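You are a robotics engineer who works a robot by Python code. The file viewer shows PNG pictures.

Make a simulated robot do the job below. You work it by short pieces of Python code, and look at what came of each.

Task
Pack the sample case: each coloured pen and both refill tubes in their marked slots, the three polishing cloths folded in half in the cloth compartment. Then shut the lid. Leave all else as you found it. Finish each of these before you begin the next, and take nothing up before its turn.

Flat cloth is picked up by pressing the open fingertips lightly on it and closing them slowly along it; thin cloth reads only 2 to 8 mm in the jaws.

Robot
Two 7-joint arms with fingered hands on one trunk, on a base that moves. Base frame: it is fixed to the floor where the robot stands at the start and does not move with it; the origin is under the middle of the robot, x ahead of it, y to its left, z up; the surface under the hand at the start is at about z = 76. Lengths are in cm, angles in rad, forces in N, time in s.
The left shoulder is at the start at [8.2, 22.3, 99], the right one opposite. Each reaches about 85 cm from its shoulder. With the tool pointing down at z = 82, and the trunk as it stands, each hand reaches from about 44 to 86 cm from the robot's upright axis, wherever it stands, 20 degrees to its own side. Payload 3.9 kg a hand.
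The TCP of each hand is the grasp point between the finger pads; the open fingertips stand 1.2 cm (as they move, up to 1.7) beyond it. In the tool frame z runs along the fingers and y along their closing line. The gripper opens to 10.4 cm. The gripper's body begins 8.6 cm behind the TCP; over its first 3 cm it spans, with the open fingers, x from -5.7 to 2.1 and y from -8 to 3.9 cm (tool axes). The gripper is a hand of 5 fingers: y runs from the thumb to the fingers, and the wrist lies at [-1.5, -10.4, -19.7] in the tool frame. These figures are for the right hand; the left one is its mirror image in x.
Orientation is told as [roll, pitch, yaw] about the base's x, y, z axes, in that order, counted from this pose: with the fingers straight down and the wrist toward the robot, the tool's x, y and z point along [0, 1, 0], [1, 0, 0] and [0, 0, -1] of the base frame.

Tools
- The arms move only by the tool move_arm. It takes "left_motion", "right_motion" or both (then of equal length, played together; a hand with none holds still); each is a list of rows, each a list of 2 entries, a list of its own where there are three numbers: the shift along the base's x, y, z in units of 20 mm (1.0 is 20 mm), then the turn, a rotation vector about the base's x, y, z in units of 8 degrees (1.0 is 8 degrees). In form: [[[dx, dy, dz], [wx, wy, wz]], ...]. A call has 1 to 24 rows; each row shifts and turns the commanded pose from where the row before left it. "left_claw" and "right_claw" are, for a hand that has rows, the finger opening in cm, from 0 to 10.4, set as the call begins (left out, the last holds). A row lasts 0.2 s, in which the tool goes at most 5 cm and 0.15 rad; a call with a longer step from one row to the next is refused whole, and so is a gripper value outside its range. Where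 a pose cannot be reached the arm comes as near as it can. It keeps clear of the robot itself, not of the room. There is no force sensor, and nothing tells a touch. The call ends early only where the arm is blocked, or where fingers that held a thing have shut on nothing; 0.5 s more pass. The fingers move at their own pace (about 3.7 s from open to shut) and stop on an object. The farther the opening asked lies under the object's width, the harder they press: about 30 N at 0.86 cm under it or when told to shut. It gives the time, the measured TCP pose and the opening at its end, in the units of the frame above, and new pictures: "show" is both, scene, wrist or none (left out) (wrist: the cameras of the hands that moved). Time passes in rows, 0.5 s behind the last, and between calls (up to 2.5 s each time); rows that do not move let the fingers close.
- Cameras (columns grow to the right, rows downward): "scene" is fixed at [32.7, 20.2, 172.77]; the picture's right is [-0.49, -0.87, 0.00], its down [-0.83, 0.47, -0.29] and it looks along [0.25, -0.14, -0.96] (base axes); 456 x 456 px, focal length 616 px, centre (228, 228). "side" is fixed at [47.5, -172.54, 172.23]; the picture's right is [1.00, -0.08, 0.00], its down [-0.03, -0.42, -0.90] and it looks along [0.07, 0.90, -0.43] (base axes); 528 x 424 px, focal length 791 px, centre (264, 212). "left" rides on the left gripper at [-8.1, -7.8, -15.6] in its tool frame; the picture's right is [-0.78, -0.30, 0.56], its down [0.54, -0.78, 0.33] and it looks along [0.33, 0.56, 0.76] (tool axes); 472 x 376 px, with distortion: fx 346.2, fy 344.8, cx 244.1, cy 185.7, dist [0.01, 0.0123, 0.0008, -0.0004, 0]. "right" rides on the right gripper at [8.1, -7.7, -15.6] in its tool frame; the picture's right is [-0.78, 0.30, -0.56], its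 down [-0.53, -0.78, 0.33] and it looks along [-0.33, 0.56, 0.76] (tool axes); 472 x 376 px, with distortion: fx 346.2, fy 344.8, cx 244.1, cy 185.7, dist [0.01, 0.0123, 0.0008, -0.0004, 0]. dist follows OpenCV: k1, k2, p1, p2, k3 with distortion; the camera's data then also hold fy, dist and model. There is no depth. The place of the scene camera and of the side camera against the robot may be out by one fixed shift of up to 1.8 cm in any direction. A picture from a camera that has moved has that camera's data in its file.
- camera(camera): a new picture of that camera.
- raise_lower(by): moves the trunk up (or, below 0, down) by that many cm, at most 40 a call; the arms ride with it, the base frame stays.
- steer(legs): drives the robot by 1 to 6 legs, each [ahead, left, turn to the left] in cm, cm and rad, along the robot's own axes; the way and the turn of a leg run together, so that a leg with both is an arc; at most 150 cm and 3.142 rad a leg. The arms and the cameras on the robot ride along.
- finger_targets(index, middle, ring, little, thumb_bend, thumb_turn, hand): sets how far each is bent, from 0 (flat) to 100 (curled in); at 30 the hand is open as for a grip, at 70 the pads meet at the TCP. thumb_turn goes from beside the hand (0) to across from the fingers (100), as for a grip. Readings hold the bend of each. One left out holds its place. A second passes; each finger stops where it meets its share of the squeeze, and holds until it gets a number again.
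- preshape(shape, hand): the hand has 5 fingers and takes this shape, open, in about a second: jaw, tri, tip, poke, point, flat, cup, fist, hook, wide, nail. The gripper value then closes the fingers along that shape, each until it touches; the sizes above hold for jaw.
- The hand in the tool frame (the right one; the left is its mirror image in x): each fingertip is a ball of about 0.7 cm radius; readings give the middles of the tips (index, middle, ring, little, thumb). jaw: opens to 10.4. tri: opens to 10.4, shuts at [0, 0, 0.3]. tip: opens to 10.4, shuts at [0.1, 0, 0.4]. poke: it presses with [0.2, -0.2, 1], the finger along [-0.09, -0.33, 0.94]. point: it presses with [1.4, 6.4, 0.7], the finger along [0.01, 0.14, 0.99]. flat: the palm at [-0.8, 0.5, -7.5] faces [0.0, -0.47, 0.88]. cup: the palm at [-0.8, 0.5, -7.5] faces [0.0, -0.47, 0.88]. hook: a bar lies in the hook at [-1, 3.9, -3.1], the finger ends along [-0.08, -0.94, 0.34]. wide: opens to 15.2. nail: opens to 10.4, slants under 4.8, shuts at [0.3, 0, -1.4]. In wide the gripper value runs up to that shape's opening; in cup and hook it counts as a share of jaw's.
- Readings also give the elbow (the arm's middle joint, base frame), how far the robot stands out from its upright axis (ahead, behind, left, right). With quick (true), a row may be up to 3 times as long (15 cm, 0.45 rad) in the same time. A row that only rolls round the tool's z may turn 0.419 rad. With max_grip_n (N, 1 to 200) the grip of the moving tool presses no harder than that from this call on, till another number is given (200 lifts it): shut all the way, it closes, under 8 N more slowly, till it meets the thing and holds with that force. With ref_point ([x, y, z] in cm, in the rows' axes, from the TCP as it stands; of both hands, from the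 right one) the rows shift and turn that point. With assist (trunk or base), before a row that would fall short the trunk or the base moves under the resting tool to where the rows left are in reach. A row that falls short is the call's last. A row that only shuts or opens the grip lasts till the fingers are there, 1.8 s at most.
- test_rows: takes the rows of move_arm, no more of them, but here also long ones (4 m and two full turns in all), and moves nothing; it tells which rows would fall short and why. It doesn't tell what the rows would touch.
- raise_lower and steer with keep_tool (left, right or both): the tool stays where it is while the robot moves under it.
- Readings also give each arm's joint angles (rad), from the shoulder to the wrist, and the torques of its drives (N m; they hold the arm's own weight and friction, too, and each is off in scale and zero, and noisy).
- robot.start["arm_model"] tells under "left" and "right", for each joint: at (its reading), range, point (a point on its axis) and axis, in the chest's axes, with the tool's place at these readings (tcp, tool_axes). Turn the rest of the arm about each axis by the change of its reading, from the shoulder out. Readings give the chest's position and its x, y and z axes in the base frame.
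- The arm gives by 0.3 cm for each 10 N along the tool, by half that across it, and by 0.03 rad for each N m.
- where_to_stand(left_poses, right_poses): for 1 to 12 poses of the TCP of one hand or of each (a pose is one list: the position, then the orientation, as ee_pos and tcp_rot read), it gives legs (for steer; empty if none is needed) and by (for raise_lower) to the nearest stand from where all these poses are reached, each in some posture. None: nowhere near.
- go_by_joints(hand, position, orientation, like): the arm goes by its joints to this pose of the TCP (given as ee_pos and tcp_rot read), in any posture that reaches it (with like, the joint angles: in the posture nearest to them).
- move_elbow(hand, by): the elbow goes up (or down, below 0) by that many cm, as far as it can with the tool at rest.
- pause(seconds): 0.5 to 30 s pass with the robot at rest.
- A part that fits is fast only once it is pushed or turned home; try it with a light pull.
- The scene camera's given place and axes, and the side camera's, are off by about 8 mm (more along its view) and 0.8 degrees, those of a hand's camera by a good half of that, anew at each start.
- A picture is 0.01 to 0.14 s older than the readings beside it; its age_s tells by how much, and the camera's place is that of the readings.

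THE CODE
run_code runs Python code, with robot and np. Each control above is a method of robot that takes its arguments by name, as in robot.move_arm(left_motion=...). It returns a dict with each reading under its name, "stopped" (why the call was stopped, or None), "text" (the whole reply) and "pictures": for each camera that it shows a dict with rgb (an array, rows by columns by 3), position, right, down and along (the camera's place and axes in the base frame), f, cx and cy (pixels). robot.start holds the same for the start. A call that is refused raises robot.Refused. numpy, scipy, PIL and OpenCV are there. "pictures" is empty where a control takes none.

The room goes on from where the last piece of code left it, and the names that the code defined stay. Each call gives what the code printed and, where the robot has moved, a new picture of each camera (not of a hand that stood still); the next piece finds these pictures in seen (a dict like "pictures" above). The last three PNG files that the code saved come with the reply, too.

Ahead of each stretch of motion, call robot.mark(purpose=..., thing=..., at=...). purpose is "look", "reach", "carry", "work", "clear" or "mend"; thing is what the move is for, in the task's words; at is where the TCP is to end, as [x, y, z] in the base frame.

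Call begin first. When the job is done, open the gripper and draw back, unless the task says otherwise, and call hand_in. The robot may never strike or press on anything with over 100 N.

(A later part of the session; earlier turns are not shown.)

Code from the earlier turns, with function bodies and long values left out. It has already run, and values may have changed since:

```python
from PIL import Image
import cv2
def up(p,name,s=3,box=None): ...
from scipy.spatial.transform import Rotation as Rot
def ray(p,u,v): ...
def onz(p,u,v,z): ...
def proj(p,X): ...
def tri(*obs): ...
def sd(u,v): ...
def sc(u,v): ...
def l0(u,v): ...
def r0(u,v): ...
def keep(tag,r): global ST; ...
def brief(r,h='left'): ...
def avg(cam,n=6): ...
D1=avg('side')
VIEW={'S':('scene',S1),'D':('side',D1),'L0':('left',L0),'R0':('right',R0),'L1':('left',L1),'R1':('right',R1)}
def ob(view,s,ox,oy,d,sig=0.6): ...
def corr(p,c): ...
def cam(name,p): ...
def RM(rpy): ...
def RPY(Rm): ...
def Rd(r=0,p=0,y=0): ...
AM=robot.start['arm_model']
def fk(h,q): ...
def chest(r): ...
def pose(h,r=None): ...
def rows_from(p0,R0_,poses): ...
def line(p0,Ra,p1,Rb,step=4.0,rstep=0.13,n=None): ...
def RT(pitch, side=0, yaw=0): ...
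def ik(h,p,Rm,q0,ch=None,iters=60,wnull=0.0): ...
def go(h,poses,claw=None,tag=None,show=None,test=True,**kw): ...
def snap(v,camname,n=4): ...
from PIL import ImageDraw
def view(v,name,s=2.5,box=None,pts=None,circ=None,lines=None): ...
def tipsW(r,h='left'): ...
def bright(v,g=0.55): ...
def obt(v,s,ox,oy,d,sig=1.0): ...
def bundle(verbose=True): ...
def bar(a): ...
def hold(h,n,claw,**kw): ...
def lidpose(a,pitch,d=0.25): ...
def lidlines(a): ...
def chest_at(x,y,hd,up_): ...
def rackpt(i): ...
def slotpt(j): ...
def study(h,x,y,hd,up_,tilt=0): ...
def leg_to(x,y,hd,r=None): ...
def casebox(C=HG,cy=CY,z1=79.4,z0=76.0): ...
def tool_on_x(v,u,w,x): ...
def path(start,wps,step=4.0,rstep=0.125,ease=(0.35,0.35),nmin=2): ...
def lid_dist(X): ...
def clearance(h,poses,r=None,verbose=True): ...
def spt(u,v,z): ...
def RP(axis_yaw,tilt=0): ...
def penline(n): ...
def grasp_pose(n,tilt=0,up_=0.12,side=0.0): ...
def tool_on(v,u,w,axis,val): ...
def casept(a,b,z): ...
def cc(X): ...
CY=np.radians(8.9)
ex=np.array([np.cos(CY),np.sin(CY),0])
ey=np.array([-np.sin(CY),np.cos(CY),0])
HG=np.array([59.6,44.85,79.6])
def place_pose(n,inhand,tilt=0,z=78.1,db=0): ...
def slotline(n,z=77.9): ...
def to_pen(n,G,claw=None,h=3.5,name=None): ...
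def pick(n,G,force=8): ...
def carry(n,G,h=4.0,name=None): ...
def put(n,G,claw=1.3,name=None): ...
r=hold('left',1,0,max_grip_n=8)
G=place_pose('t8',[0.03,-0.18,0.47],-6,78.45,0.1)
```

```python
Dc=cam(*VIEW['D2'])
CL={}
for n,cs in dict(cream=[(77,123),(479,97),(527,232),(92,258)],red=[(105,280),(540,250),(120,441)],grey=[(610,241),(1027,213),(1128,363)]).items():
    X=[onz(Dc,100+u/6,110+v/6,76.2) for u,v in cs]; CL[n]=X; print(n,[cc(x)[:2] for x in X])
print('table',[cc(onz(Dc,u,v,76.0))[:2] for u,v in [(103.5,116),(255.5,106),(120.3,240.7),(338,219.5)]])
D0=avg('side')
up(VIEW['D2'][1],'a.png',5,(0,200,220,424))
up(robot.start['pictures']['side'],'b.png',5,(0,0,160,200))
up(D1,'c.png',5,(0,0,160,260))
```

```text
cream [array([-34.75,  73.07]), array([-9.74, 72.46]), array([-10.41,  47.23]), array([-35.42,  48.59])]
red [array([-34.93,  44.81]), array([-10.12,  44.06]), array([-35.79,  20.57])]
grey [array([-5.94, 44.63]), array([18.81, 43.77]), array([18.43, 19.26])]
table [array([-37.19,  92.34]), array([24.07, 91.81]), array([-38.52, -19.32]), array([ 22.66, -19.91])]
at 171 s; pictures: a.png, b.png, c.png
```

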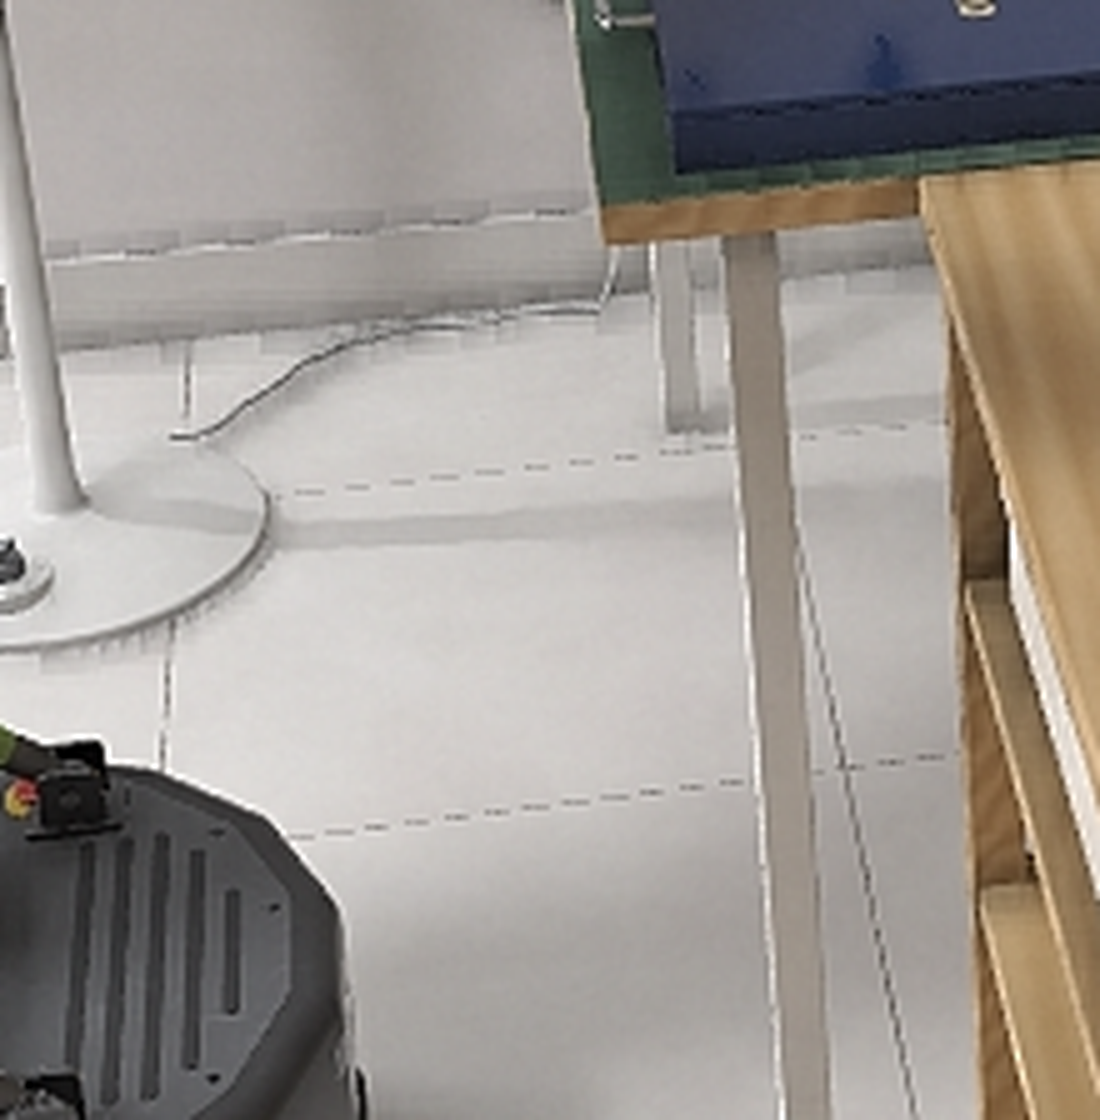

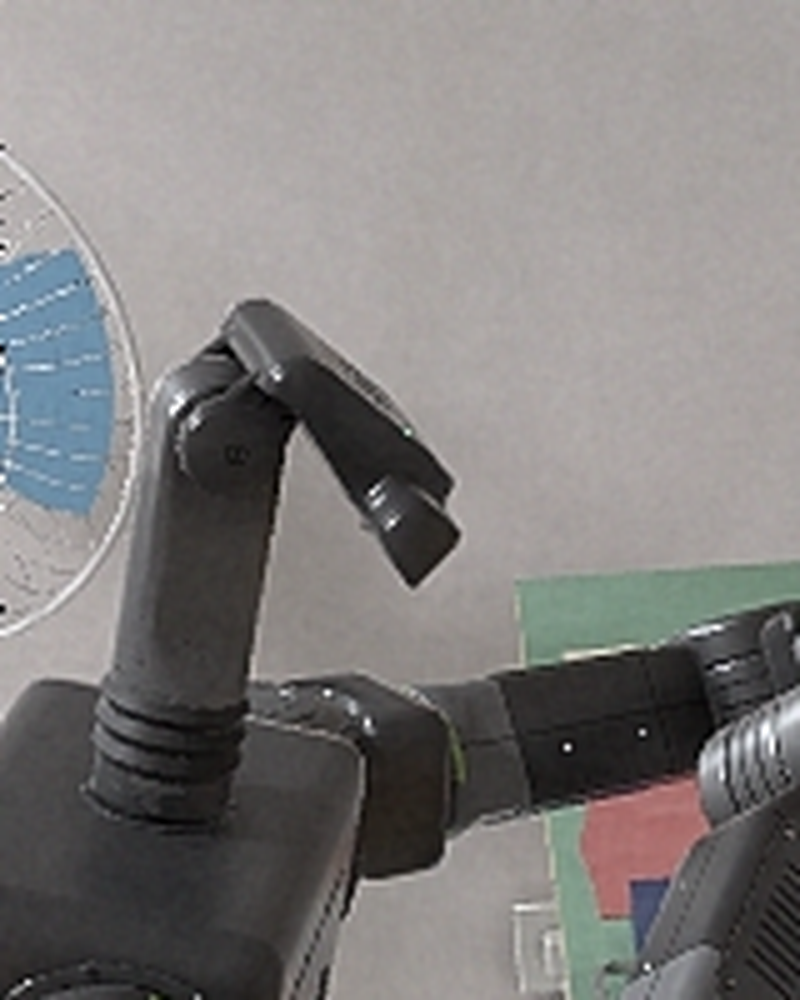

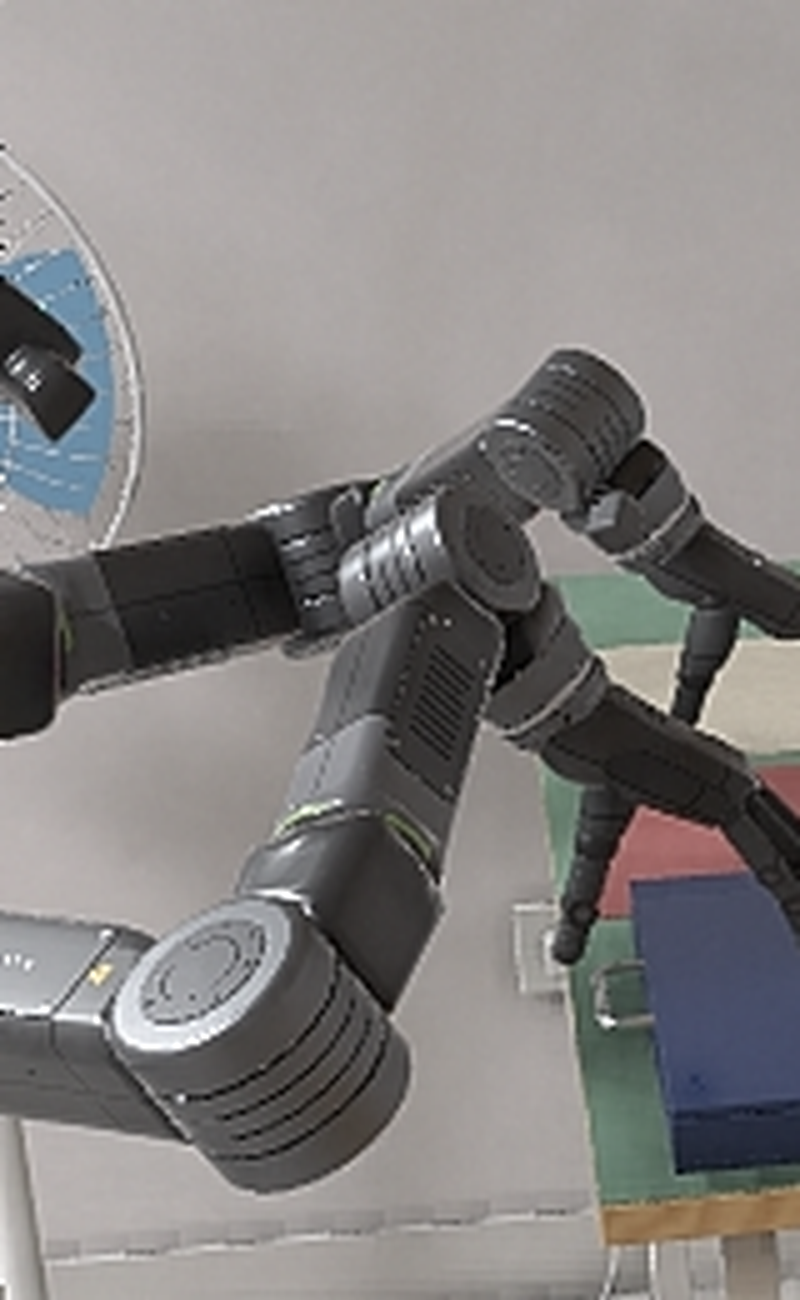

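```python
for nm,(u,v,z) in dict(pole=(60,505,4),base_r=(272,505,1.5),base_f=(20,652,1),base_f2=(170,615,1),wall1=(100,345,0),wall2=(600,295,0),leg_far=(682,432,0)).items():
    X=onz(Dc,u/5,200+v/5,z); print(nm,X,cc(X))
for yy in (100,106,112):
    out=[]
    for u,v in [(146,400),(0,148),(0,638),(90,235),(90,565)]:
        o,d=ray(Dc,u/5,v/5); X=o+d*(yy-o[1])/d[1]; out.append(cc(X).round(0).tolist())
    print(yy,out)
for uv in [(750,240),(800,1100)]:
    o,d=ray(Dc,uv[0]/5,200+uv[1]/5); 
    for b in (-16,-14): t=(b-(o-HG)@ey)/(d@ey); print('leg',cc(o+d*t))
```

```text
pole [-32.36 112.58   4.  ] [-80.37  81.14   4.  ]
base_r [-16.08 115.5    1.5 ] [-63.83  81.51   1.5 ]
base_f [-32.27  95.45   1.  ] [-82.94  64.2    1.  ]
base_f2 [-21.6   99.95   1.  ] [-71.7  67.    1. ]
wall1 [-36.49 147.28   0.  ] [-79.09 116.06   0.  ]
wall2 [  7.44 153.53   0.  ] [-34.72 115.44   0.  ]
leg_far [ 16.66 127.68   0.  ] [-29.61  88.48   0.  ]
100 [[-62.0, 66.0, 99.0], [-69.0, 67.0, 117.0], [-74.0, 67.0, 82.0], [-64.0, 66.0, 111.0], [-67.0, 66.0, 87.0]]
106 [[-62.0, 72.0, 98.0], [-70.0, 73.0, 115.0], [-75.0, 74.0, 80.0], [-65.0, 72.0, 109.0], [-68.0, 72.0, 86.0]]
112 [[-63.0, 78.0, 96.0], [-70.0, 79.0, 114.0], [-75.0, 80.0, 78.0], [-65.0, 78.0, 108.0], [-68.0, 79.0, 84.0]]
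leg [-30.5  -16.    71.19]
leg [-30.35 -14.    70.16]
leg [-30.88 -16.    11.61]
leg [-30.74 -14.     9.99]
at 171 s; pictures: none, as the robot has not moved
```

```python
def RH_(h,pitch=0,out=10,yaw=0):
    s=-out if h=='left' else out   # wrist leans outward
    return Rot.from_euler('z',CY+np.radians(yaw)).as_matrix()@Rd(0,pitch,0)@Rot.from_euler('y',s,degrees=True).as_matrix()
print(RH_('left')[:,2]@ey,RH_('right')[:,2]@ey)
def fan_dist(X):
    X=np.atleast_2d(X); a=(X-HG)@ex+80.0; b=(X-HG)@ey; z=X[:,2]-98
    dr=np.maximum(np.hypot(a,z)-19.5,0); db=np.maximum(np.abs(b-76)-10,0); return np.hypot(dr,db)
def arm_pts(pts): return np.vstack([pts[1]+np.outer(np.linspace(0,1,6),pts[3]-pts[1]),pts[3]+np.outer(np.linspace(0,1,6),pts[5]-pts[3])])
def study2(a,b,u,targets,hd=0):
    B=casept(a,b,0); ch=chest_at(B[0],B[1],CY+np.radians(hd),u); out={}
    for h,s in (('left',1),('right',-1)):
        q=np.array(AM[h]['at']); rg=np.array(AM[h]['range']); o=[]; last=(casept(a+54,b+s*19,92),RH_(h))
        for (ta,tb,tz,pt) in targets:
            T=(casept(ta,tb+s*10.3,tz),RH_(h,pt))
            for p,Rm in line(*last,*T,step=6): q,ep,er,pts=ik(h,p,Rm,q,ch)
            last=T; m=np.minimum(q-rg[:,0],rg[:,1]-q)
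            o.append('%s m%.2f(j%d) d%d'%('OK' if ep+20*er<0.1 else 'X%.1f'%(ep+20*er),m.min(),m.argmin()+1,np.linalg.norm(pts[5]-pts[1]))+(' fan%.0f'%(fan_dist(arm_pts(pts)).min()-6.5) if h=='left' else ''))
        out[h]=o
    return out
red=[(-22.8,32.2,77,0),(-22.8,32.2,92,0),(-5,-0.3,90,-20),(-14,-0.3,79,-30)]
grey=[(-10,32,92,0),(6.2,31.9,77,0),(6.2,31.9,92,0)]
cream=[(-22.6,60.3,77,0),(-22.6,60.3,92,0)]
for cfg in [(-70,17,6),(-70,17,12),(-66,17,12),(-64,17,18),(-70,24,8)]:
    print(cfg); o=study2(*cfg,red+grey); print('  L',o['left']); print('  R',o['right'])
for cfg in [(-70,28,8),(-64,33,18),(-64,28,12),(-60,33,18),(-58,36,18),(-58,30,18)]:
    print(cfg); o=study2(*cfg,cream); print('  L',o['left']); print('  R',o['right'])
```

```text
-0.17364817766693033 0.17364817766693033
(-70, 17, 6)
  L ['OK m0.34(j4) d32 fan-1', 'OK m0.31(j4) d32 fan1', 'OK m0.54(j2) d49 fan20', 'OK m0.60(j6) d42 fan19', 'OK m0.71(j6) d44 fan8', 'OK m0.63(j4) d60 fan17', 'OK m0.69(j4) d60 fan17']
  R ['OK m0.34(j5) d38', 'OK m0.34(j6) d38', 'OK m0.60(j5) d43', 'OK m0.03(j5) d36', 'OK m0.16(j5) d48', 'X1.8 m0.20(j2) d62', 'X0.8 m0.04(j4) d63']
(-70, 17, 12)
  L ['OK m0.50(j4) d37 fan-1', 'OK m0.36(j4) d33 fan0', 'OK m0.52(j2) d51 fan20', 'OK m0.60(j2) d46 fan19', 'OK m0.87(j6) d46 fan8', 'X2.1 m0.33(j4) d62 fan19', 'OK m0.46(j4) d62 fan18']
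  R ['OK m0.22(j5) d42', 'OK m0.45(j6) d39', 'OK m0.48(j5) d46', 'OK m0.05(j5) d41', 'OK m0.29(j5) d50', 'X6.3 m0.24(j2) d62', 'X3.5 m0.24(j2) d62']
(-66, 17, 12)
  L ['OK m0.37(j4) d33 fan1', 'OK m0.22(j4) d29 fan2', 'OK m0.56(j2) d48 fan20', 'OK m0.62(j2) d43 fan19', 'OK m0.70(j4) d42 fan9', 'OK m0.70(j4) d60 fan18', 'OK m0.90(j4) d58 fan17']
  R ['OK m0.17(j5) d39', 'OK m0.34(j6) d36', 'OK m0.40(j5) d42', 'OK m0.03(j5) d37', 'OK m0.22(j5) d46', 'X0.8 m0.18(j2) d62', 'OK m0.28(j2) d61']
(-64, 17, 18)
  L ['OK m0.50(j4) d37 fan3', 'OK m0.25(j4) d30 fan4', 'OK m0.55(j2) d49 fan21', 'OK m0.60(j2) d47 fan20', 'OK m0.73(j4) d42 fan10', 'OK m0.43(j4) d62 fan20', 'OK m0.86(j4) d58 fan19']
  R ['OK m0.03(j5) d42', 'OK m0.34(j5) d36', 'OK m0.18(j5) d44', 'OK m0.03(j5) d41', 'OK m0.57(j5) d47', 'X4.0 m0.07(j4) d63', 'X1.1 m0.03(j4) d63']
(-70, 24, 8)
  L ['OK m0.36(j4) d33 fan-0', 'OK m0.29(j4) d31 fan2', 'OK m0.33(j2) d53 fan13', 'OK m0.41(j2) d48 fan13', 'OK m0.70(j6) d44 fan6', 'OK m0.56(j4) d61 fan12', 'OK m0.68(j4) d60 fan12']
  R ['OK m0.29(j5) d36', 'OK m0.41(j4) d34', 'OK m0.56(j7) d46', 'OK m0.04(j5) d40', 'OK m0.37(j5) d46', 'OK m0.13(j4) d63', 'OK m0.33(j2) d62']
(-70, 28, 8)
  L ['OK m0.69(j4) d41 fan-6', 'OK m0.63(j4) d40 fan-6']
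  R ['OK m0.19(j2) d51', 'OK m0.18(j2) d50']
(-64, 33, 18)
  L ['OK m0.68(j4) d41 fan1', 'OK m0.45(j4) d35 fan2']
  R ['OK m0.09(j5) d49', 'OK m0.31(j5) d45']
(-64, 28, 12)
  L ['OK m0.61(j4) d39 fan-1', 'OK m0.48(j4) d36 fan-1']
  R ['OK m0.19(j2) d49', 'OK m0.17(j2) d47']
(-60, 33, 18)
  L ['OK m0.57(j4) d38 fan4', 'OK m0.33(j4) d32 fan5']
  R ['OK m0.04(j5) d47', 'OK m0.27(j5) d42']
(-58, 36, 18)
  L ['OK m0.46(j4) d36 fan5', 'OK m0.21(j4) d29 fan6']
  R ['OK m0.03(j5) d44', 'OK m0.25(j6) d39']
(-58, 30, 18)
  L ['OK m0.59(j4) d39 fan6', 'OK m0.35(j4) d33 fan6']
  R ['OK m0.04(j5) d48', 'OK m0.22(j2) d44']
at 171 s; pictures: none, as the robot has not moved
```

```python
VIEW['Dn']=('side',D0)
x0,y0,h0=ST['robot x, y, heading']; fw=np.array([np.cos(h0),np.sin(h0),0]); lf=np.array([-np.sin(h0),np.cos(h0),0]); B0=np.array([x0,y0,0])
ls=[[B0+fw*d+lf*s+[0,0,z] for z in (30,60,72,77,100,125)] for d in (0,10,20) for s in (-8,)]+[[B0+fw*d-8*lf+[0,0,z] for d in (-10,25)] for z in (72,77)]
view('Dn','a.png',3,(0,0,260,424),lines=ls)
for cfg in [(-59,26,18),(-59,26,14),(-60,22,14),(-59,30,15),(-61,26,12),(-59,17,15)]:
    print(cfg); o=study2(*cfg,red+grey+[(-10,32,92,0)]+cream); print('  L',o['left']); print('  R',o['right'])
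```

```text
(-59, 26, 18)
  L ['OK m0.33(j4) d32 fan6', 'OK m0.05(j4) d24 fan9', 'OK m0.33(j2) d50 fan14', 'OK m0.34(j2) d50 fan14', 'OK m0.50(j4) d37 fan11', 'OK m0.84(j2) d57 fan14', 'OK m0.96(j2) d53 fan14', 'OK m0.50(j4) d37 fan11', 'OK m0.71(j4) d42 fan5', 'OK m0.48(j4) d36 fan5']
  R ['OK m0.03(j5) d35', 'OK m0.16(j4) d27', 'OK m0.03(j5) d42', 'OK m0.03(j5) d41', 'OK m0.05(j5) d39', 'OK m0.07(j5) d58', 'OK m0.14(j5) d54', 'OK m0.06(j5) d39', 'OK m0.04(j5) d52', 'OK m0.11(j2) d48']
(-59, 26, 14)
  L ['OK m0.18(j4) d28 fan6', 'X1.8 m0.03(j4) d24 fan10', 'OK m0.35(j2) d49 fan13', 'OK m0.28(j2) d47 fan13', 'OK m0.43(j4) d35 fan12', 'OK m0.75(j3) d54 fan13', 'OK m0.81(j3) d51 fan13', 'OK m0.43(j4) d35 fan12', 'OK m0.51(j3) d39 fan2', 'OK m0.42(j4) d35 fan-3']
  R ['OK m0.03(j5) d31', 'OK m0.09(j4) d25', 'OK m0.42(j5) d40', 'OK m0.03(j5) d38', 'OK m0.10(j5) d37', 'OK m0.08(j5) d55', 'OK m0.17(j5) d52', 'OK m0.12(j5) d37', 'OK m0.04(j5) d50', 'OK m0.07(j2) d46']
(-60, 22, 14)
  L ['OK m0.22(j4) d29 fan5', 'X0.6 m0.03(j4) d24 fan7', 'OK m0.46(j2) d47 fan17', 'OK m0.47(j2) d44 fan17', 'OK m0.47(j4) d36 fan11', 'OK m0.98(j2) d55 fan15', 'OK m0.98(j6) d52 fan15', 'OK m0.47(j4) d36 fan11', 'OK m0.73(j4) d42 fan2', 'OK m0.57(j4) d38 fan0']
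  R ['OK m0.03(j5) d33', 'OK m0.20(j4) d28', 'OK m0.34(j5) d39', 'OK m0.03(j5) d37', 'OK m0.28(j5) d39', 'OK m0.26(j5) d57', 'OK m0.38(j5) d54', 'OK m0.30(j5) d39', 'X1.0 m0.03(j5) d53', 'X4.7 m0.03(j2) d50']
(-59, 30, 15)
  L ['OK m0.23(j4) d30 fan6', 'X0.7 m0.03(j4) d24 fan9', 'OK m0.22(j2) d52 fan10', 'OK m0.21(j2) d50 fan10', 'OK m0.46(j4) d36 fan10', 'OK m0.84(j2) d55 fan10', 'OK m0.92(j2) d52 fan10', 'OK m0.46(j4) d36 fan10', 'OK m0.51(j4) d37 fan4', 'OK m0.33(j4) d32 fan2']
  R ['X0.4 m0.03(j5) d31', 'OK m0.04(j4) d24', 'OK m0.04(j3) d43', 'OK m0.04(j5) d41', 'OK m0.22(j5) d36', 'OK m0.17(j5) d55', 'OK m0.27(j5) d52', 'OK m0.22(j5) d36', 'OK m0.03(j5) d47', 'OK m0.17(j6) d43']
(-61, 26, 12)
  L ['OK m0.18(j4) d28 fan5', 'X0.6 m0.03(j4) d24 fan7', 'OK m0.34(j2) d49 fan12', 'OK m0.34(j2) d46 fan12', 'OK m0.47(j4) d36 fan10', 'OK m0.92(j2) d54 fan12', 'OK m0.91(j6) d52 fan12', 'OK m0.47(j4) d36 fan10', 'OK m0.58(j4) d39 fan1', 'OK m0.45(j4) d35 fan-1']
  R ['OK m0.07(j5) d31', 'OK m0.12(j4) d26', 'OK m0.59(j5) d41', 'OK m0.03(j5) d37', 'OK m0.19(j5) d38', 'OK m0.14(j5) d56', 'OK m0.24(j5) d54', 'OK m0.20(j5) d38', 'OK m0.03(j5) d50', 'OK m0.06(j2) d47']
(-59, 17, 15)
  L ['OK m0.25(j4) d30 fan5', 'OK m0.03(j4) d24 fan6', 'OK m0.58(j6) d43 fan22', 'OK m0.56(j6) d42 fan21', 'OK m0.47(j4) d36 fan12', 'OK m1.06(j2) d55 fan19', 'OK m0.99(j6) d52 fan19', 'OK m0.47(j4) d36 fan12', 'OK m0.63(j5) d46 fan4', 'OK m0.70(j2) d42 fan3']
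  R ['OK m0.03(j5) d36', 'OK m0.22(j6) d31', 'OK m0.17(j5) d37', 'OK m0.03(j5) d35', 'OK m0.62(j5) d41', 'OK m0.42(j2) d59', 'OK m0.51(j2) d56', 'OK m0.64(j5) d41', 'X5.9 m0.03(j5) d53', 'X18.3 m0.03(j2) d52']
at 171 s; pictures: a.png
```

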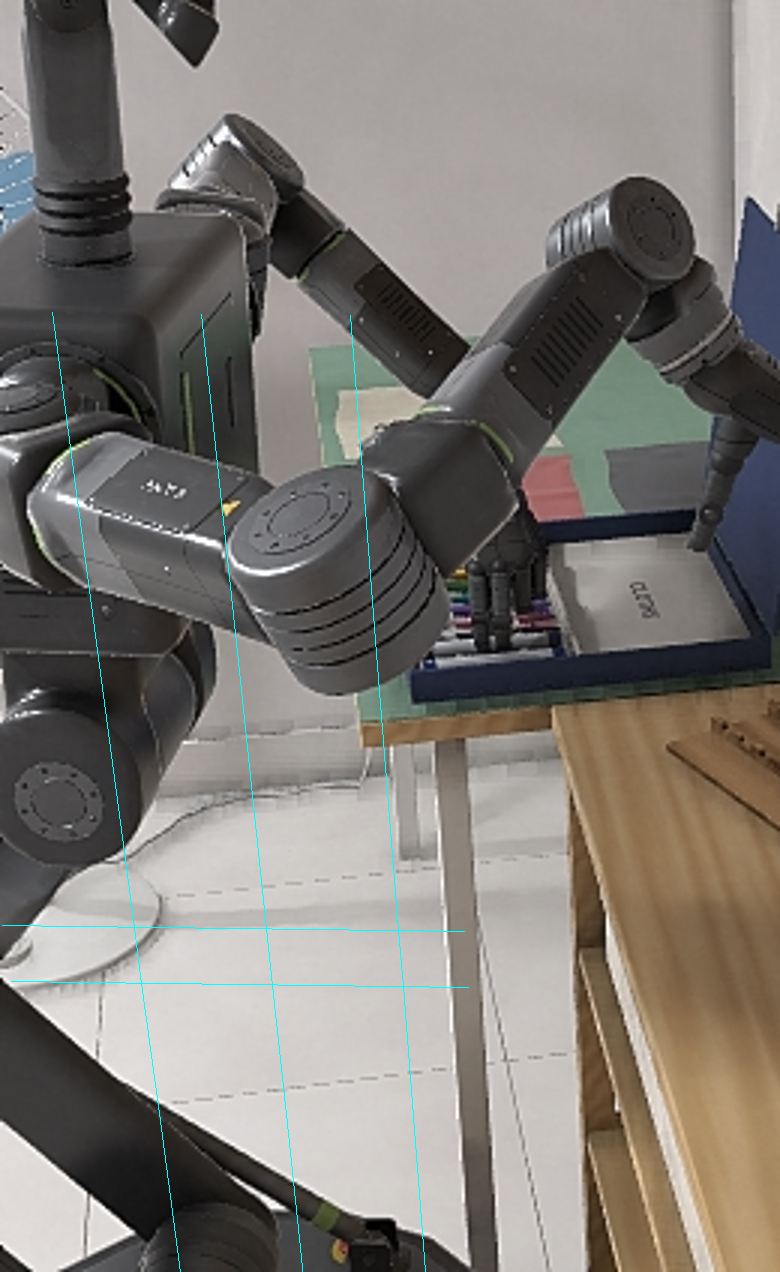

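```python
QR=np.array(ST['right_joint angles']); QR2=QR+[0,0,0,0,np.pi,0,np.pi]; QR2[5]*=-1; print(QR2, fk('right',QR)[0],fk('right',QR2)[0])
def study2(a,b,u,targets,hd=0,out_=10):
    B=casept(a,b,0); ch=chest_at(B[0],B[1],CY+np.radians(hd),u); out={}
    for h,s in (('left',1),('right',-1)):
        q=np.array(QR2); rg=np.array(AM[h]['range']); o=[]; last=(casept(a+50,b+s*18,110),RH_(h))
        for (ta,tb,tz,pt) in targets:
            T=(casept(ta,tb+s*10.3,tz),RH_(h,pt,out_))
            for p,Rm in line(*last,*T,step=6): q,ep,er,pts=ik(h,p,Rm,q,ch)
            last=T; m=np.minimum(q-rg[:,0],rg[:,1]-q)
            o.append('%s m%.2f(j%d) d%d'%('OK' if ep+20*er<0.1 else 'X%.1f'%(ep+20*er),m.min(),m.argmin()+1,np.linalg.norm(pts[5]-pts[1]))+(' fan%.0f'%(fan_dist(arm_pts(pts)).min()-6.5) if h=='left' else ''))
        out[h]=o
    return out
red=[(-22.8,32.2,77,0),(-21,32.2,90,0),(-5,-0.3,90,-20),(-14,-0.3,79,-30)]
for cfg in [(-61,26,18),(-61,20,18),(-62,16,18),(-60,31,18),(-60,34,20)]:
    print(cfg); o=study2(*cfg,red+grey+[(-10,32,92,0)]+cream); print('  L',o['left']); print('  R',o['right'])
```

```text
[ 1.68  0.8  -1.21  1.89  1.19 -1.64  1.01] [ 51.66 -18.45  -3.97] [ 51.66 -18.45  -3.96]
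(-61, 26, 18)
  L ['OK m0.38(j4) d34 fan6', 'OK m0.20(j4) d29 fan8', 'OK m0.33(j2) d52 fan13', 'OK m0.32(j2) d51 fan13', 'OK m0.58(j4) d39 fan11', 'OK m0.78(j2) d59 fan13', 'OK m0.92(j2) d55 fan13', 'OK m0.58(j4) d39 fan11', 'OK m0.76(j4) d43 fan4', 'OK m0.53(j4) d37 fan2']
  R ['OK m0.47(j4) d36', 'OK m0.30(j4) d31', 'OK m0.81(j4) d44', 'OK m0.75(j4) d43', 'OK m0.59(j6) d41', 'OK m0.52(j2) d60', 'OK m0.64(j2) d56', 'OK m0.61(j6) d41', 'OK m0.12(j2) d53', 'OK m0.09(j2) d49']
(-61, 20, 18)
  L ['OK m0.39(j4) d34 fan6', 'OK m0.21(j4) d29 fan8', 'OK m0.51(j2) d48 fan19', 'OK m0.52(j2) d47 fan19', 'OK m0.59(j4) d39 fan12', 'OK m0.80(j4) d59 fan18', 'OK m1.02(j2) d55 fan18', 'OK m0.59(j4) d39 fan12', 'OK m0.75(j3) d47 fan4', 'OK m0.72(j4) d42 fan2']
  R ['OK m0.57(j4) d38', 'OK m0.40(j4) d34', 'OK m0.71(j4) d42', 'OK m0.65(j4) d40', 'OK m0.56(j6) d43', 'OK m0.34(j2) d61', 'OK m0.49(j2) d58', 'OK m0.58(j6) d43', 'X9.5 m0.03(j2) d56', 'X9.0 m0.03(j2) d53']
(-62, 16, 18)
  L ['OK m0.45(j4) d35 fan5', 'OK m0.27(j4) d31 fan6', 'OK m0.62(j2) d47 fan22', 'OK m0.64(j2) d45 fan21', 'OK m0.66(j4) d41 fan12', 'OK m0.67(j4) d60 fan20', 'OK m1.00(j4) d56 fan20', 'OK m0.66(j4) d41 fan13', 'OK m0.47(j5) d50 fan4', 'OK m0.87(j2) d46 fan2']
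  R ['OK m0.62(j6) d41', 'OK m0.41(j6) d37', 'OK m0.70(j4) d42', 'OK m0.63(j4) d40', 'OK m0.57(j6) d46', 'X2.5 m0.21(j2) d62', 'OK m0.34(j2) d60', 'OK m0.57(j3) d46', 'X15.0 m0.03(j2) d57', 'X19.7 m0.03(j2) d55']
(-60, 31, 18)
  L ['OK m0.37(j4) d33 fan7', 'OK m0.19(j4) d28 fan8', 'OK m0.17(j2) d55 fan10', 'OK m0.16(j2) d54 fan10', 'OK m0.56(j4) d38 fan9', 'OK m0.72(j2) d58 fan10', 'OK m0.84(j2) d54 fan10', 'OK m0.56(j4) d38 fan9', 'OK m0.61(j4) d39 fan5', 'OK m0.37(j4) d33 fan3']
  R ['OK m0.39(j4) d34', 'OK m0.20(j4) d29', 'OK m0.89(j4) d46', 'OK m0.83(j4) d45', 'OK m0.57(j4) d38', 'OK m0.66(j2) d58', 'OK m0.76(j2) d54', 'OK m0.57(j4) d38', 'OK m0.28(j2) d49', 'OK m0.19(j6) d44']
(-60, 34, 20)
  L ['OK m0.47(j4) d36 fan7', 'OK m0.26(j4) d30 fan8', 'OK m0.04(j2) d58 fan8', 'OK m0.03(j2) d57 fan8', 'OK m0.63(j4) d40 fan8', 'OK m0.59(j2) d60 fan8', 'OK m0.75(j2) d55 fan8', 'OK m0.63(j4) d40 fan8', 'OK m0.62(j4) d40 fan6', 'OK m0.35(j4) d33 fan5']
  R ['OK m0.44(j4) d35', 'OK m0.23(j4) d29', 'OK m0.85(j3) d49', 'OK m0.98(j1) d48', 'OK m0.54(j6) d39', 'OK m0.59(j2) d59', 'OK m0.69(j2) d55', 'OK m0.55(j6) d39', 'OK m0.32(j2) d48', 'OK m0.20(j6) d42']
at 171 s; pictures: none, as the robot has not moved
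```

```python
p0,Rc=pose('left')
robot.mark(purpose='clear',thing='the second refill tube',at=list(p0+[0,0,9]))
r=go('left',path((p0,Rc),[(p0+[0,0,3.5],Rc),(p0+[1,0,9],RP(CY,4))],step=3.0,ease=(0.25,0.4))); brief(r)
snap('chk1','left'); view('chk1','a.png',2.7)
def relpose(h,x,y,z,r=None):
    x0,y0,h0=(r or ST)['robot x, y, heading']; Rz=Rot.from_euler('z',h0).as_matrix()
    return np.array([x0,y0,0])+Rz@np.array([x,y,z]), Rot.from_euler('z',h0-CY).as_matrix()@RH_(h)
TR=relpose('right',42,-8,93); TL=relpose('left',42,16,93)
q=QR2.copy()
for p,Rm in line(*pose('right'),*TR,step=4): q,ep,er,pts=ik('right',p,Rm,q)
print(q,ep,pts[3]); QRT=q
c_,Cx=chest(ST)
for t in np.linspace(0,1,7): print(c_+Cx@fk('right',QR+(q-QR)*t)[0])
```

```text
stopped None t 172.7 left [36.9, 30.24, 87.9] [-0.002, 0.07, -1.417] w 2.13 elbow [10.2, 46.6, 120.4] base [11.5, -7.64, -0.099]
[ 1.25  0.73 -1.43  2.21  0.68 -1.42  1.54] 0.0012136352146642462 [ 33.25 -52.66 110.37]
[ 59.03 -30.76 113.4 ]
[ 54.36 -14.35 114.  ]
[ 51.76  -6.48 122.  ]
[ 56.61  -7.3  126.24]
[ 62.74 -11.48 119.53]
[ 61.92 -15.49 105.68]
[ 52.5  -19.76  93.  ]
at 173 s; pictures: scene, left, side, a.png
```

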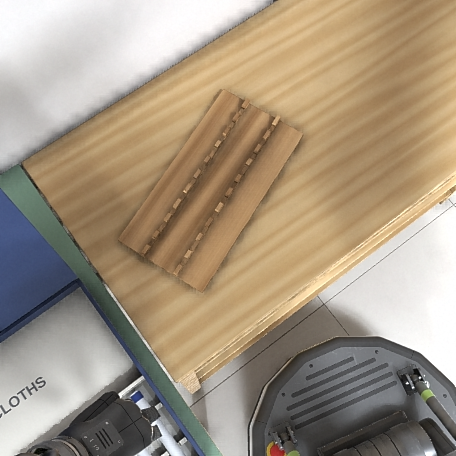

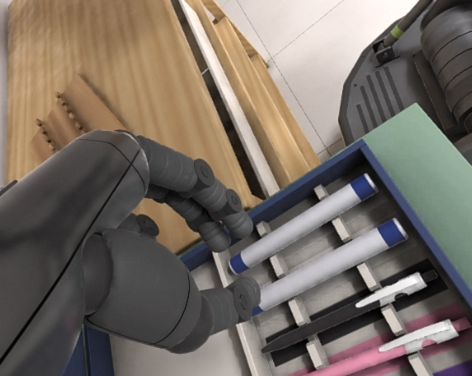

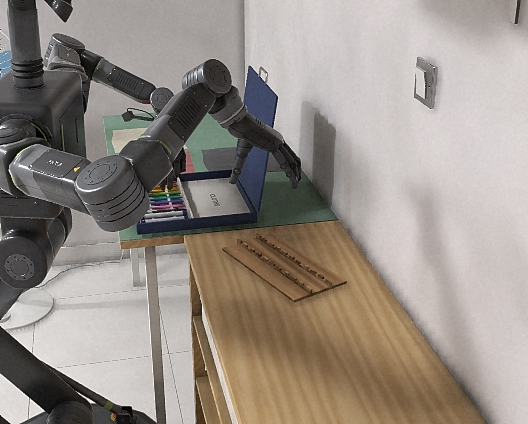

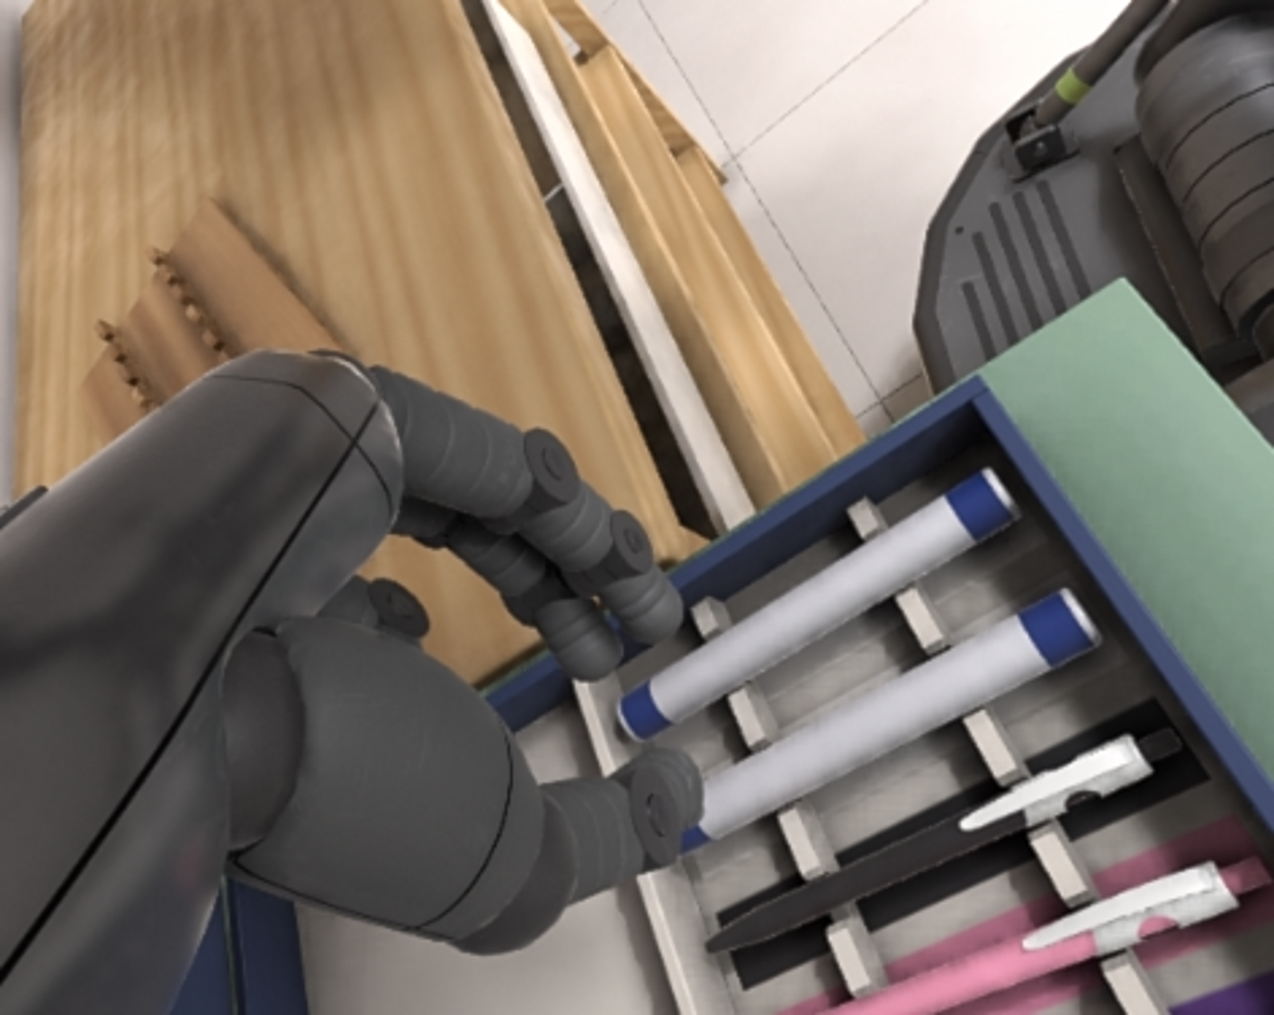

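```python
robot.mark(purpose='reach',thing='the red polishing cloth',at=list(TR[0]))
for z in (93,102,110):
    T_=relpose('right',42 if z<100 else 45,-8,z); q=QRT.copy(); q,ep,er,pts=ik('right',*T_,q)
    try:
        r=keep('gj',robot.go_by_joints(hand='right',position=[float(x) for x in T_[0]],orientation=[float(x) for x in RPY(T_[1])],like=[float(x) for x in q])); brief(r,'right'); print(r['right_joint angles']); break
    except robot.Refused as e: print(z,'refused',e)
```

```text
stopped None t 177.9 right [52.5, -19.74, 93.0] [0.175, 0.0, -0.098] w 10.39 elbow [33.1, -52.7, 109.2] base [11.5, -7.64, -0.099]
[1.199, 0.73, -1.374, 2.218, 0.665, -1.449, 1.506]
at 178 s; pictures: scene, right, side
```

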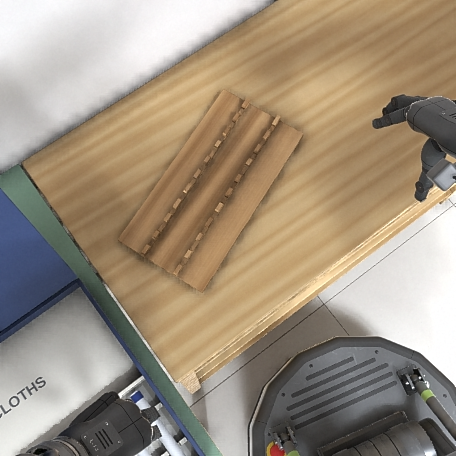

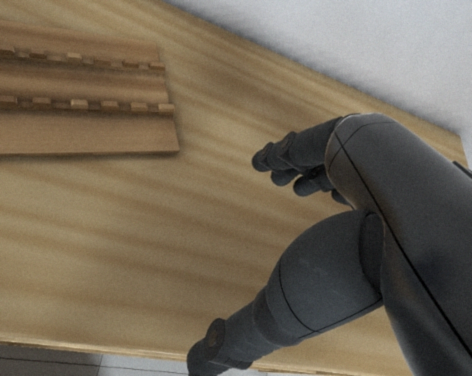

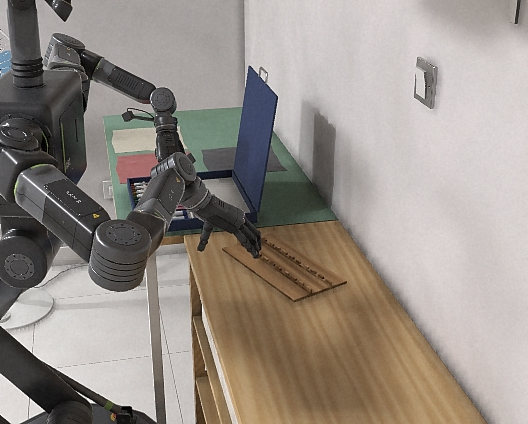

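```python
p0,Rc=pose('left')
posesL=path((p0,Rc),[TL],step=4.0)
clearance('left',posesL)
q=np.array(ST['left_joint angles'])
for p,Rm in posesL: q,ep,er,pts=ik('left',p,Rm,q)
print(q,pts[3]); QL=q
print(robot.test_rows(left_motion=rows_from(p0,Rc,posesL))['text'].split('\n')[0])
x0,y0,h0=ST['robot x, y, heading']
def sim_leg(x,y,h,leg,n=8):
    out=[]
    for t in np.arange(1,n+1)/n:
        th=leg[2]*t; V=np.eye(2)*t if abs(th)<1e-9 else np.array([[np.sin(th),-(1-np.cos(th))],[1-np.cos(th),np.sin(th)]])/leg[2]
        d=np.array([[np.cos(h),-np.sin(h)],[np.sin(h),np.cos(h)]])@V@np.array(leg[:2]); out.append((x+d[0],y+d[1],h+th))
    return out
W1=casept(-67,-18,0); W2=casept(-61,27,0)
l1=leg_to(W1[0],W1[1],CY); l2=leg_to(W2[0],W2[1],CY,{'robot x, y, heading':[W1[0],W1[1],CY]})
print(l1,l2)
for (x,y,h) in sim_leg(x0,y0,h0,l1,4)+sim_leg(W1[0],W1[1],CY,l2,4):
    c_,Cx=chest_at(x,y,h,18.2); tcp,Rm,pts,_=fk('left',QL); A=c_+arm_pts(pts)@Cx.T; tp=c_+Cx@tcp
    print(cc(np.array([x,y,0.]))[:2],'leg',round(np.linalg.norm(np.array([x,y,0])-casept(-30.5,-15,0)),1),'tcp-lid',lid_dist(tp).round(1),'fan',(fan_dist(A).min()-6.5).round(1),'elbow',cc(c_+Cx@pts[3]))
```

```text
rows 12 min arm-lid 15.1 at 6 tcp-lid 21.0 lowest arm z 101.3 ik err 0.01
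[ 1.37  1.   -1.57  2.26  0.75 -1.19  1.45] [ 36.61  39.08 114.57]
every row is in reach
[-14.65639278086501, 24.82947919155918, 0.2543343034274953] [5.999999999999993, 45.0, 0.0]
[-57.84 -37.55] leg 35.4 tcp-lid [19.7] fan 62.3 elbow [-28.03   6.81 114.44]
[-60.48 -30.85] leg 33.9 tcp-lid [18.5] fan 52.3 elbow [-33.54  15.32 114.44]
[-63.54 -24.32] leg 34.3 tcp-lid [22.] fan 42.4 elbow [-39.58  23.47 114.44]
[-67. -18.] leg 36.6 tcp-lid [26.3] fan 32.7 elbow [-46.13  31.21 114.44]
[-65.5   -6.75] leg 36.0 tcp-lid [24.9] fan 24.1 elbow [-44.63  42.46 114.44]
[-64.    4.5] leg 38.8 tcp-lid [23.7] fan 17.7 elbow [-43.13  53.71 114.44]
[-62.5   15.75] leg 44.4 tcp-lid [26.6] fan 13.5 elbow [-41.63  64.96 114.44]
[-61.  27.] leg 51.9 tcp-lid [33.3] fan 9.4 elbow [-40.13  76.21 114.44]
at 178 s; pictures: scene, side
```

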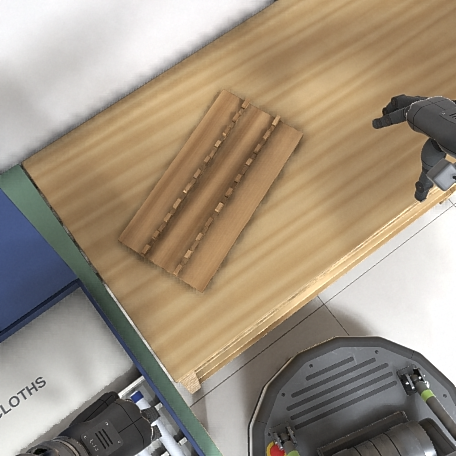

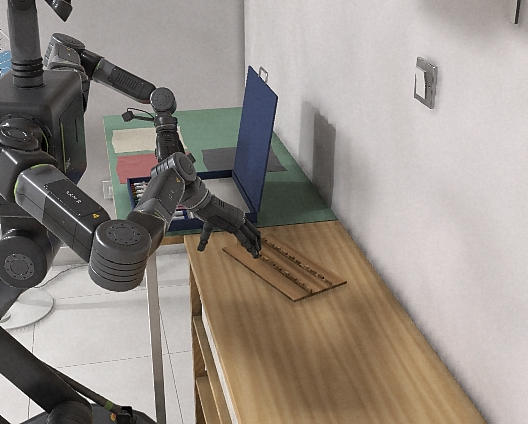

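```python
robot.mark(purpose='reach',thing='the red polishing cloth',at=list(casept(-19,43,93)))
r=go('left',posesL); brief(r); print(r['left_joint angles'])
W1=casept(-73,-23,0); W2=casept(-61,27,0)
l1=leg_to(W1[0],W1[1],CY); l2=leg_to(W2[0],W2[1],CY,{'robot x, y, heading':[W1[0],W1[1],CY]})
print([round(float(np.linalg.norm(np.array([x,y,0])-casept(-30.5,-15,0))),1) for (x,y,h) in sim_leg(x0,y0,h0,l1,4)+sim_leg(W1[0],W1[1],CY,l2,6)])
r=keep('steer3',robot.steer(legs=[l1,l2])); print(r['text'])
print(cc(np.array(r['robot x, y, heading'])),np.degrees(r['robot x, y, heading'][2]-CY))
```

```text
stopped None t 181.3 left [54.84, 4.1, 93.01] [-0.173, 0.002, -0.1] w 2.13 elbow [36.7, 39.0, 114.5] base [11.5, -7.64, -0.099]
[1.363, 1.011, -1.553, 2.271, 0.752, -1.204, 1.454]
[37.4, 37.8, 39.8, 43.2, 40.5, 39.5, 40.3, 42.8, 46.8, 51.9]
clock: 186.1
left_ee_pos: [33.63, 83.68, 93.03]
left_tcp_rot: [-0.171, 0.002, 0.155]
left_grip_width: 2.13
left_shape: tri
left_bend: [62.0, 62.0, 95.0, 96.0, 61.0, 100.0]
left_fingertips: [[-0.89, 1.76, 0.39], [0.8, 1.67, 0.42], [2.5, -0.7, -5.57], [3.55, -0.82, -6.19], [-0.02, -1.94, 0.35]]
left_joint angles: [1.363, 1.011, -1.553, 2.271, 0.75, -1.204, 1.454]
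left_joint torques: [10.75, 1.81, 5.66, 0.59, -0.56, 0.3, 0.05]
left_elbow: [7.2, 113.0, 114.5]
right_ee_pos: [37.57, 59.97, 92.91]
right_tcp_rot: [0.178, 0.002, 0.159]
right_grip_width: 10.39
right_shape: jaw
right_bend: [30.0, 30.0, 30.0, 30.0, 30.0, 97.0]
right_fingertips: [[0.6, 5.78, 0.25], [-1.1, 5.81, 0.41], [-2.83, 5.95, -0.02], [-4.32, 5.7, -1.87], [0.02, -5.93, 0.21]]
right_joint angles: [1.197, 0.73, -1.374, 2.218, 0.663, -1.449, 1.506]
right_joint torques: [14.57, 1.2, 6.85, 1.51, -0.8, 0.42, 0.04]
right_elbow: [27.0, 23.4, 109.2]
trunk travel left (down, up): [-30.4, 8.7]
robot x, y, heading: [-5.1, 61.51, 0.163]
stands out: [50.0, 36.0, 55.0, 50.0]
chest position: [-7.16, 60.98, 118.99]
chest axes: [[0.9867, 0.1596, -0.0298], [-0.1596, 0.9872, 0.001], [0.0295, 0.0038, 0.9996]]
[-61.34  26.47   0.16] 0.43921206063241913
at 186 s; pictures: scene, right, left, side
```

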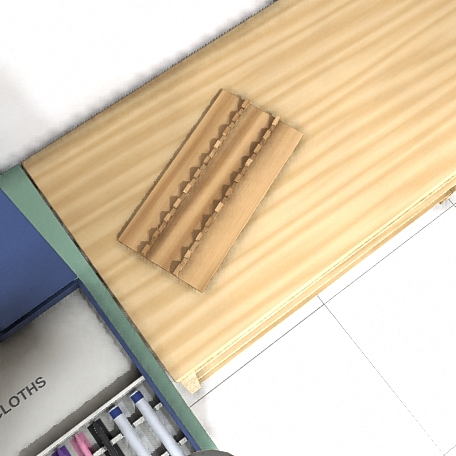

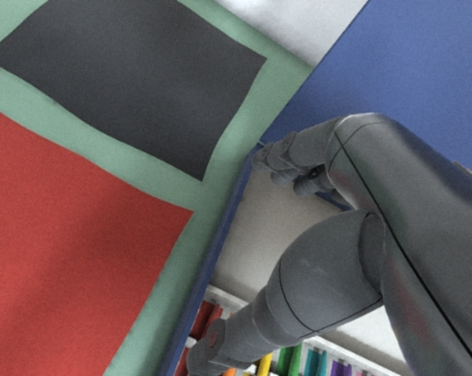

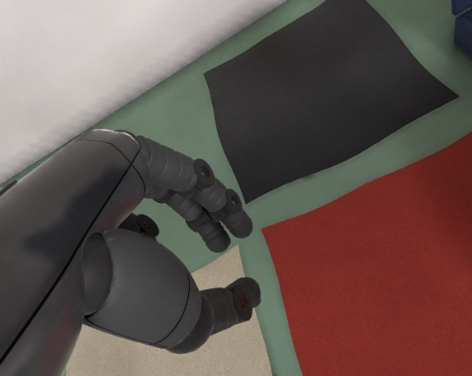

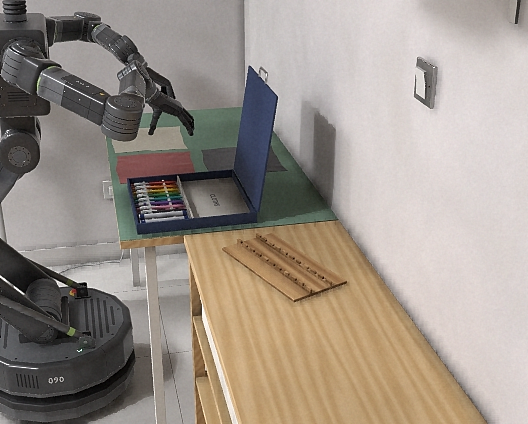

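```python
snap('Lc0','left');snap('Rc0','right');snap('Dc0','side',8)
def ortho(v,ar=(-40,24),br=(14,78),z=76.2,s=9,grid=5,gamma=1.0):
    c=cam(*VIEW[v]); A=np.arange(ar[1],ar[0],-1/s); Bv=np.arange(br[1],br[0],-1/s)
    aa,bb=np.meshgrid(A,Bv,indexing='ij'); X=HG*[1,1,0]+aa[...,None]*ex+bb[...,None]*ey+np.array([0,0,z])
    Xf=X.reshape(-1,3)-c['position']; cz=Xf@c['along']; xn=Xf@c['right']/cz; yn=Xf@c['down']/cz
    if 'dist' in c:
        k1,k2,p1,p2,k3=c['dist']; r2=xn*xn+yn*yn; f_=1+k1*r2+k2*r2*r2
        xd=xn*f_+2*p1*xn*yn+p2*(r2+2*xn*xn); yd=yn*f_+p1*(r2+2*yn*yn)+2*p2*xn*yn; u=c['cx']+c['f']*xd; w=c['cy']+c['fy']*yd
    else: u=c['cx']+c['f']*xn; w=c['cy']+c['f']*yn
    u[cz<1]=-10
    im=cv2.remap(c['rgb'],(u-0.5).reshape(aa.shape).astype(np.float32),(w-0.5).reshape(aa.shape).astype(np.float32),cv2.INTER_CUBIC)
    if gamma!=1: im=(255*(im/255.)**gamma).astype(np.uint8)
    im=Image.fromarray(im); d=ImageDraw.Draw(im,'RGBA')
    if grid:
        for a in range(int(np.ceil(ar[0]/grid))*grid,int(ar[1])+1,grid): y=(ar[1]-a)*s; d.line([0,y,im.width,y],fill=(255,255,0,70)); d.text((2,y),str(a),fill=(255,255,0))
        for b in range(int(np.ceil(br[0]/grid))*grid,int(br[1])+1,grid): x=(br[1]-b)*s; d.line([x,0,x,im.height],fill=(255,255,0,70)); d.text((x+2,2),str(b),fill=(255,255,0))
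    return im
def tile(ims,name,cols=None):
    cols=cols or len(ims); rows=(len(ims)+cols-1)//cols; w=max(i.width for i in ims);h=max(i.height for i in ims)
    o=Image.new('RGB',(w*cols+4*(cols-1),h*rows+4*(rows-1)),(255,255,255))
    for i,im in enumerate(ims): o.paste(im,((w+4)*(i%cols),(h+4)*(i//cols)))
    o.save(name)
tile([ortho(v) for v in ('Lc0','Rc0','Dc0','D2')],'a.png',2)
view('Dc0','b.png',7,(110,150,280,250))
```

```text
at 186 s; pictures: a.png, b.png
```

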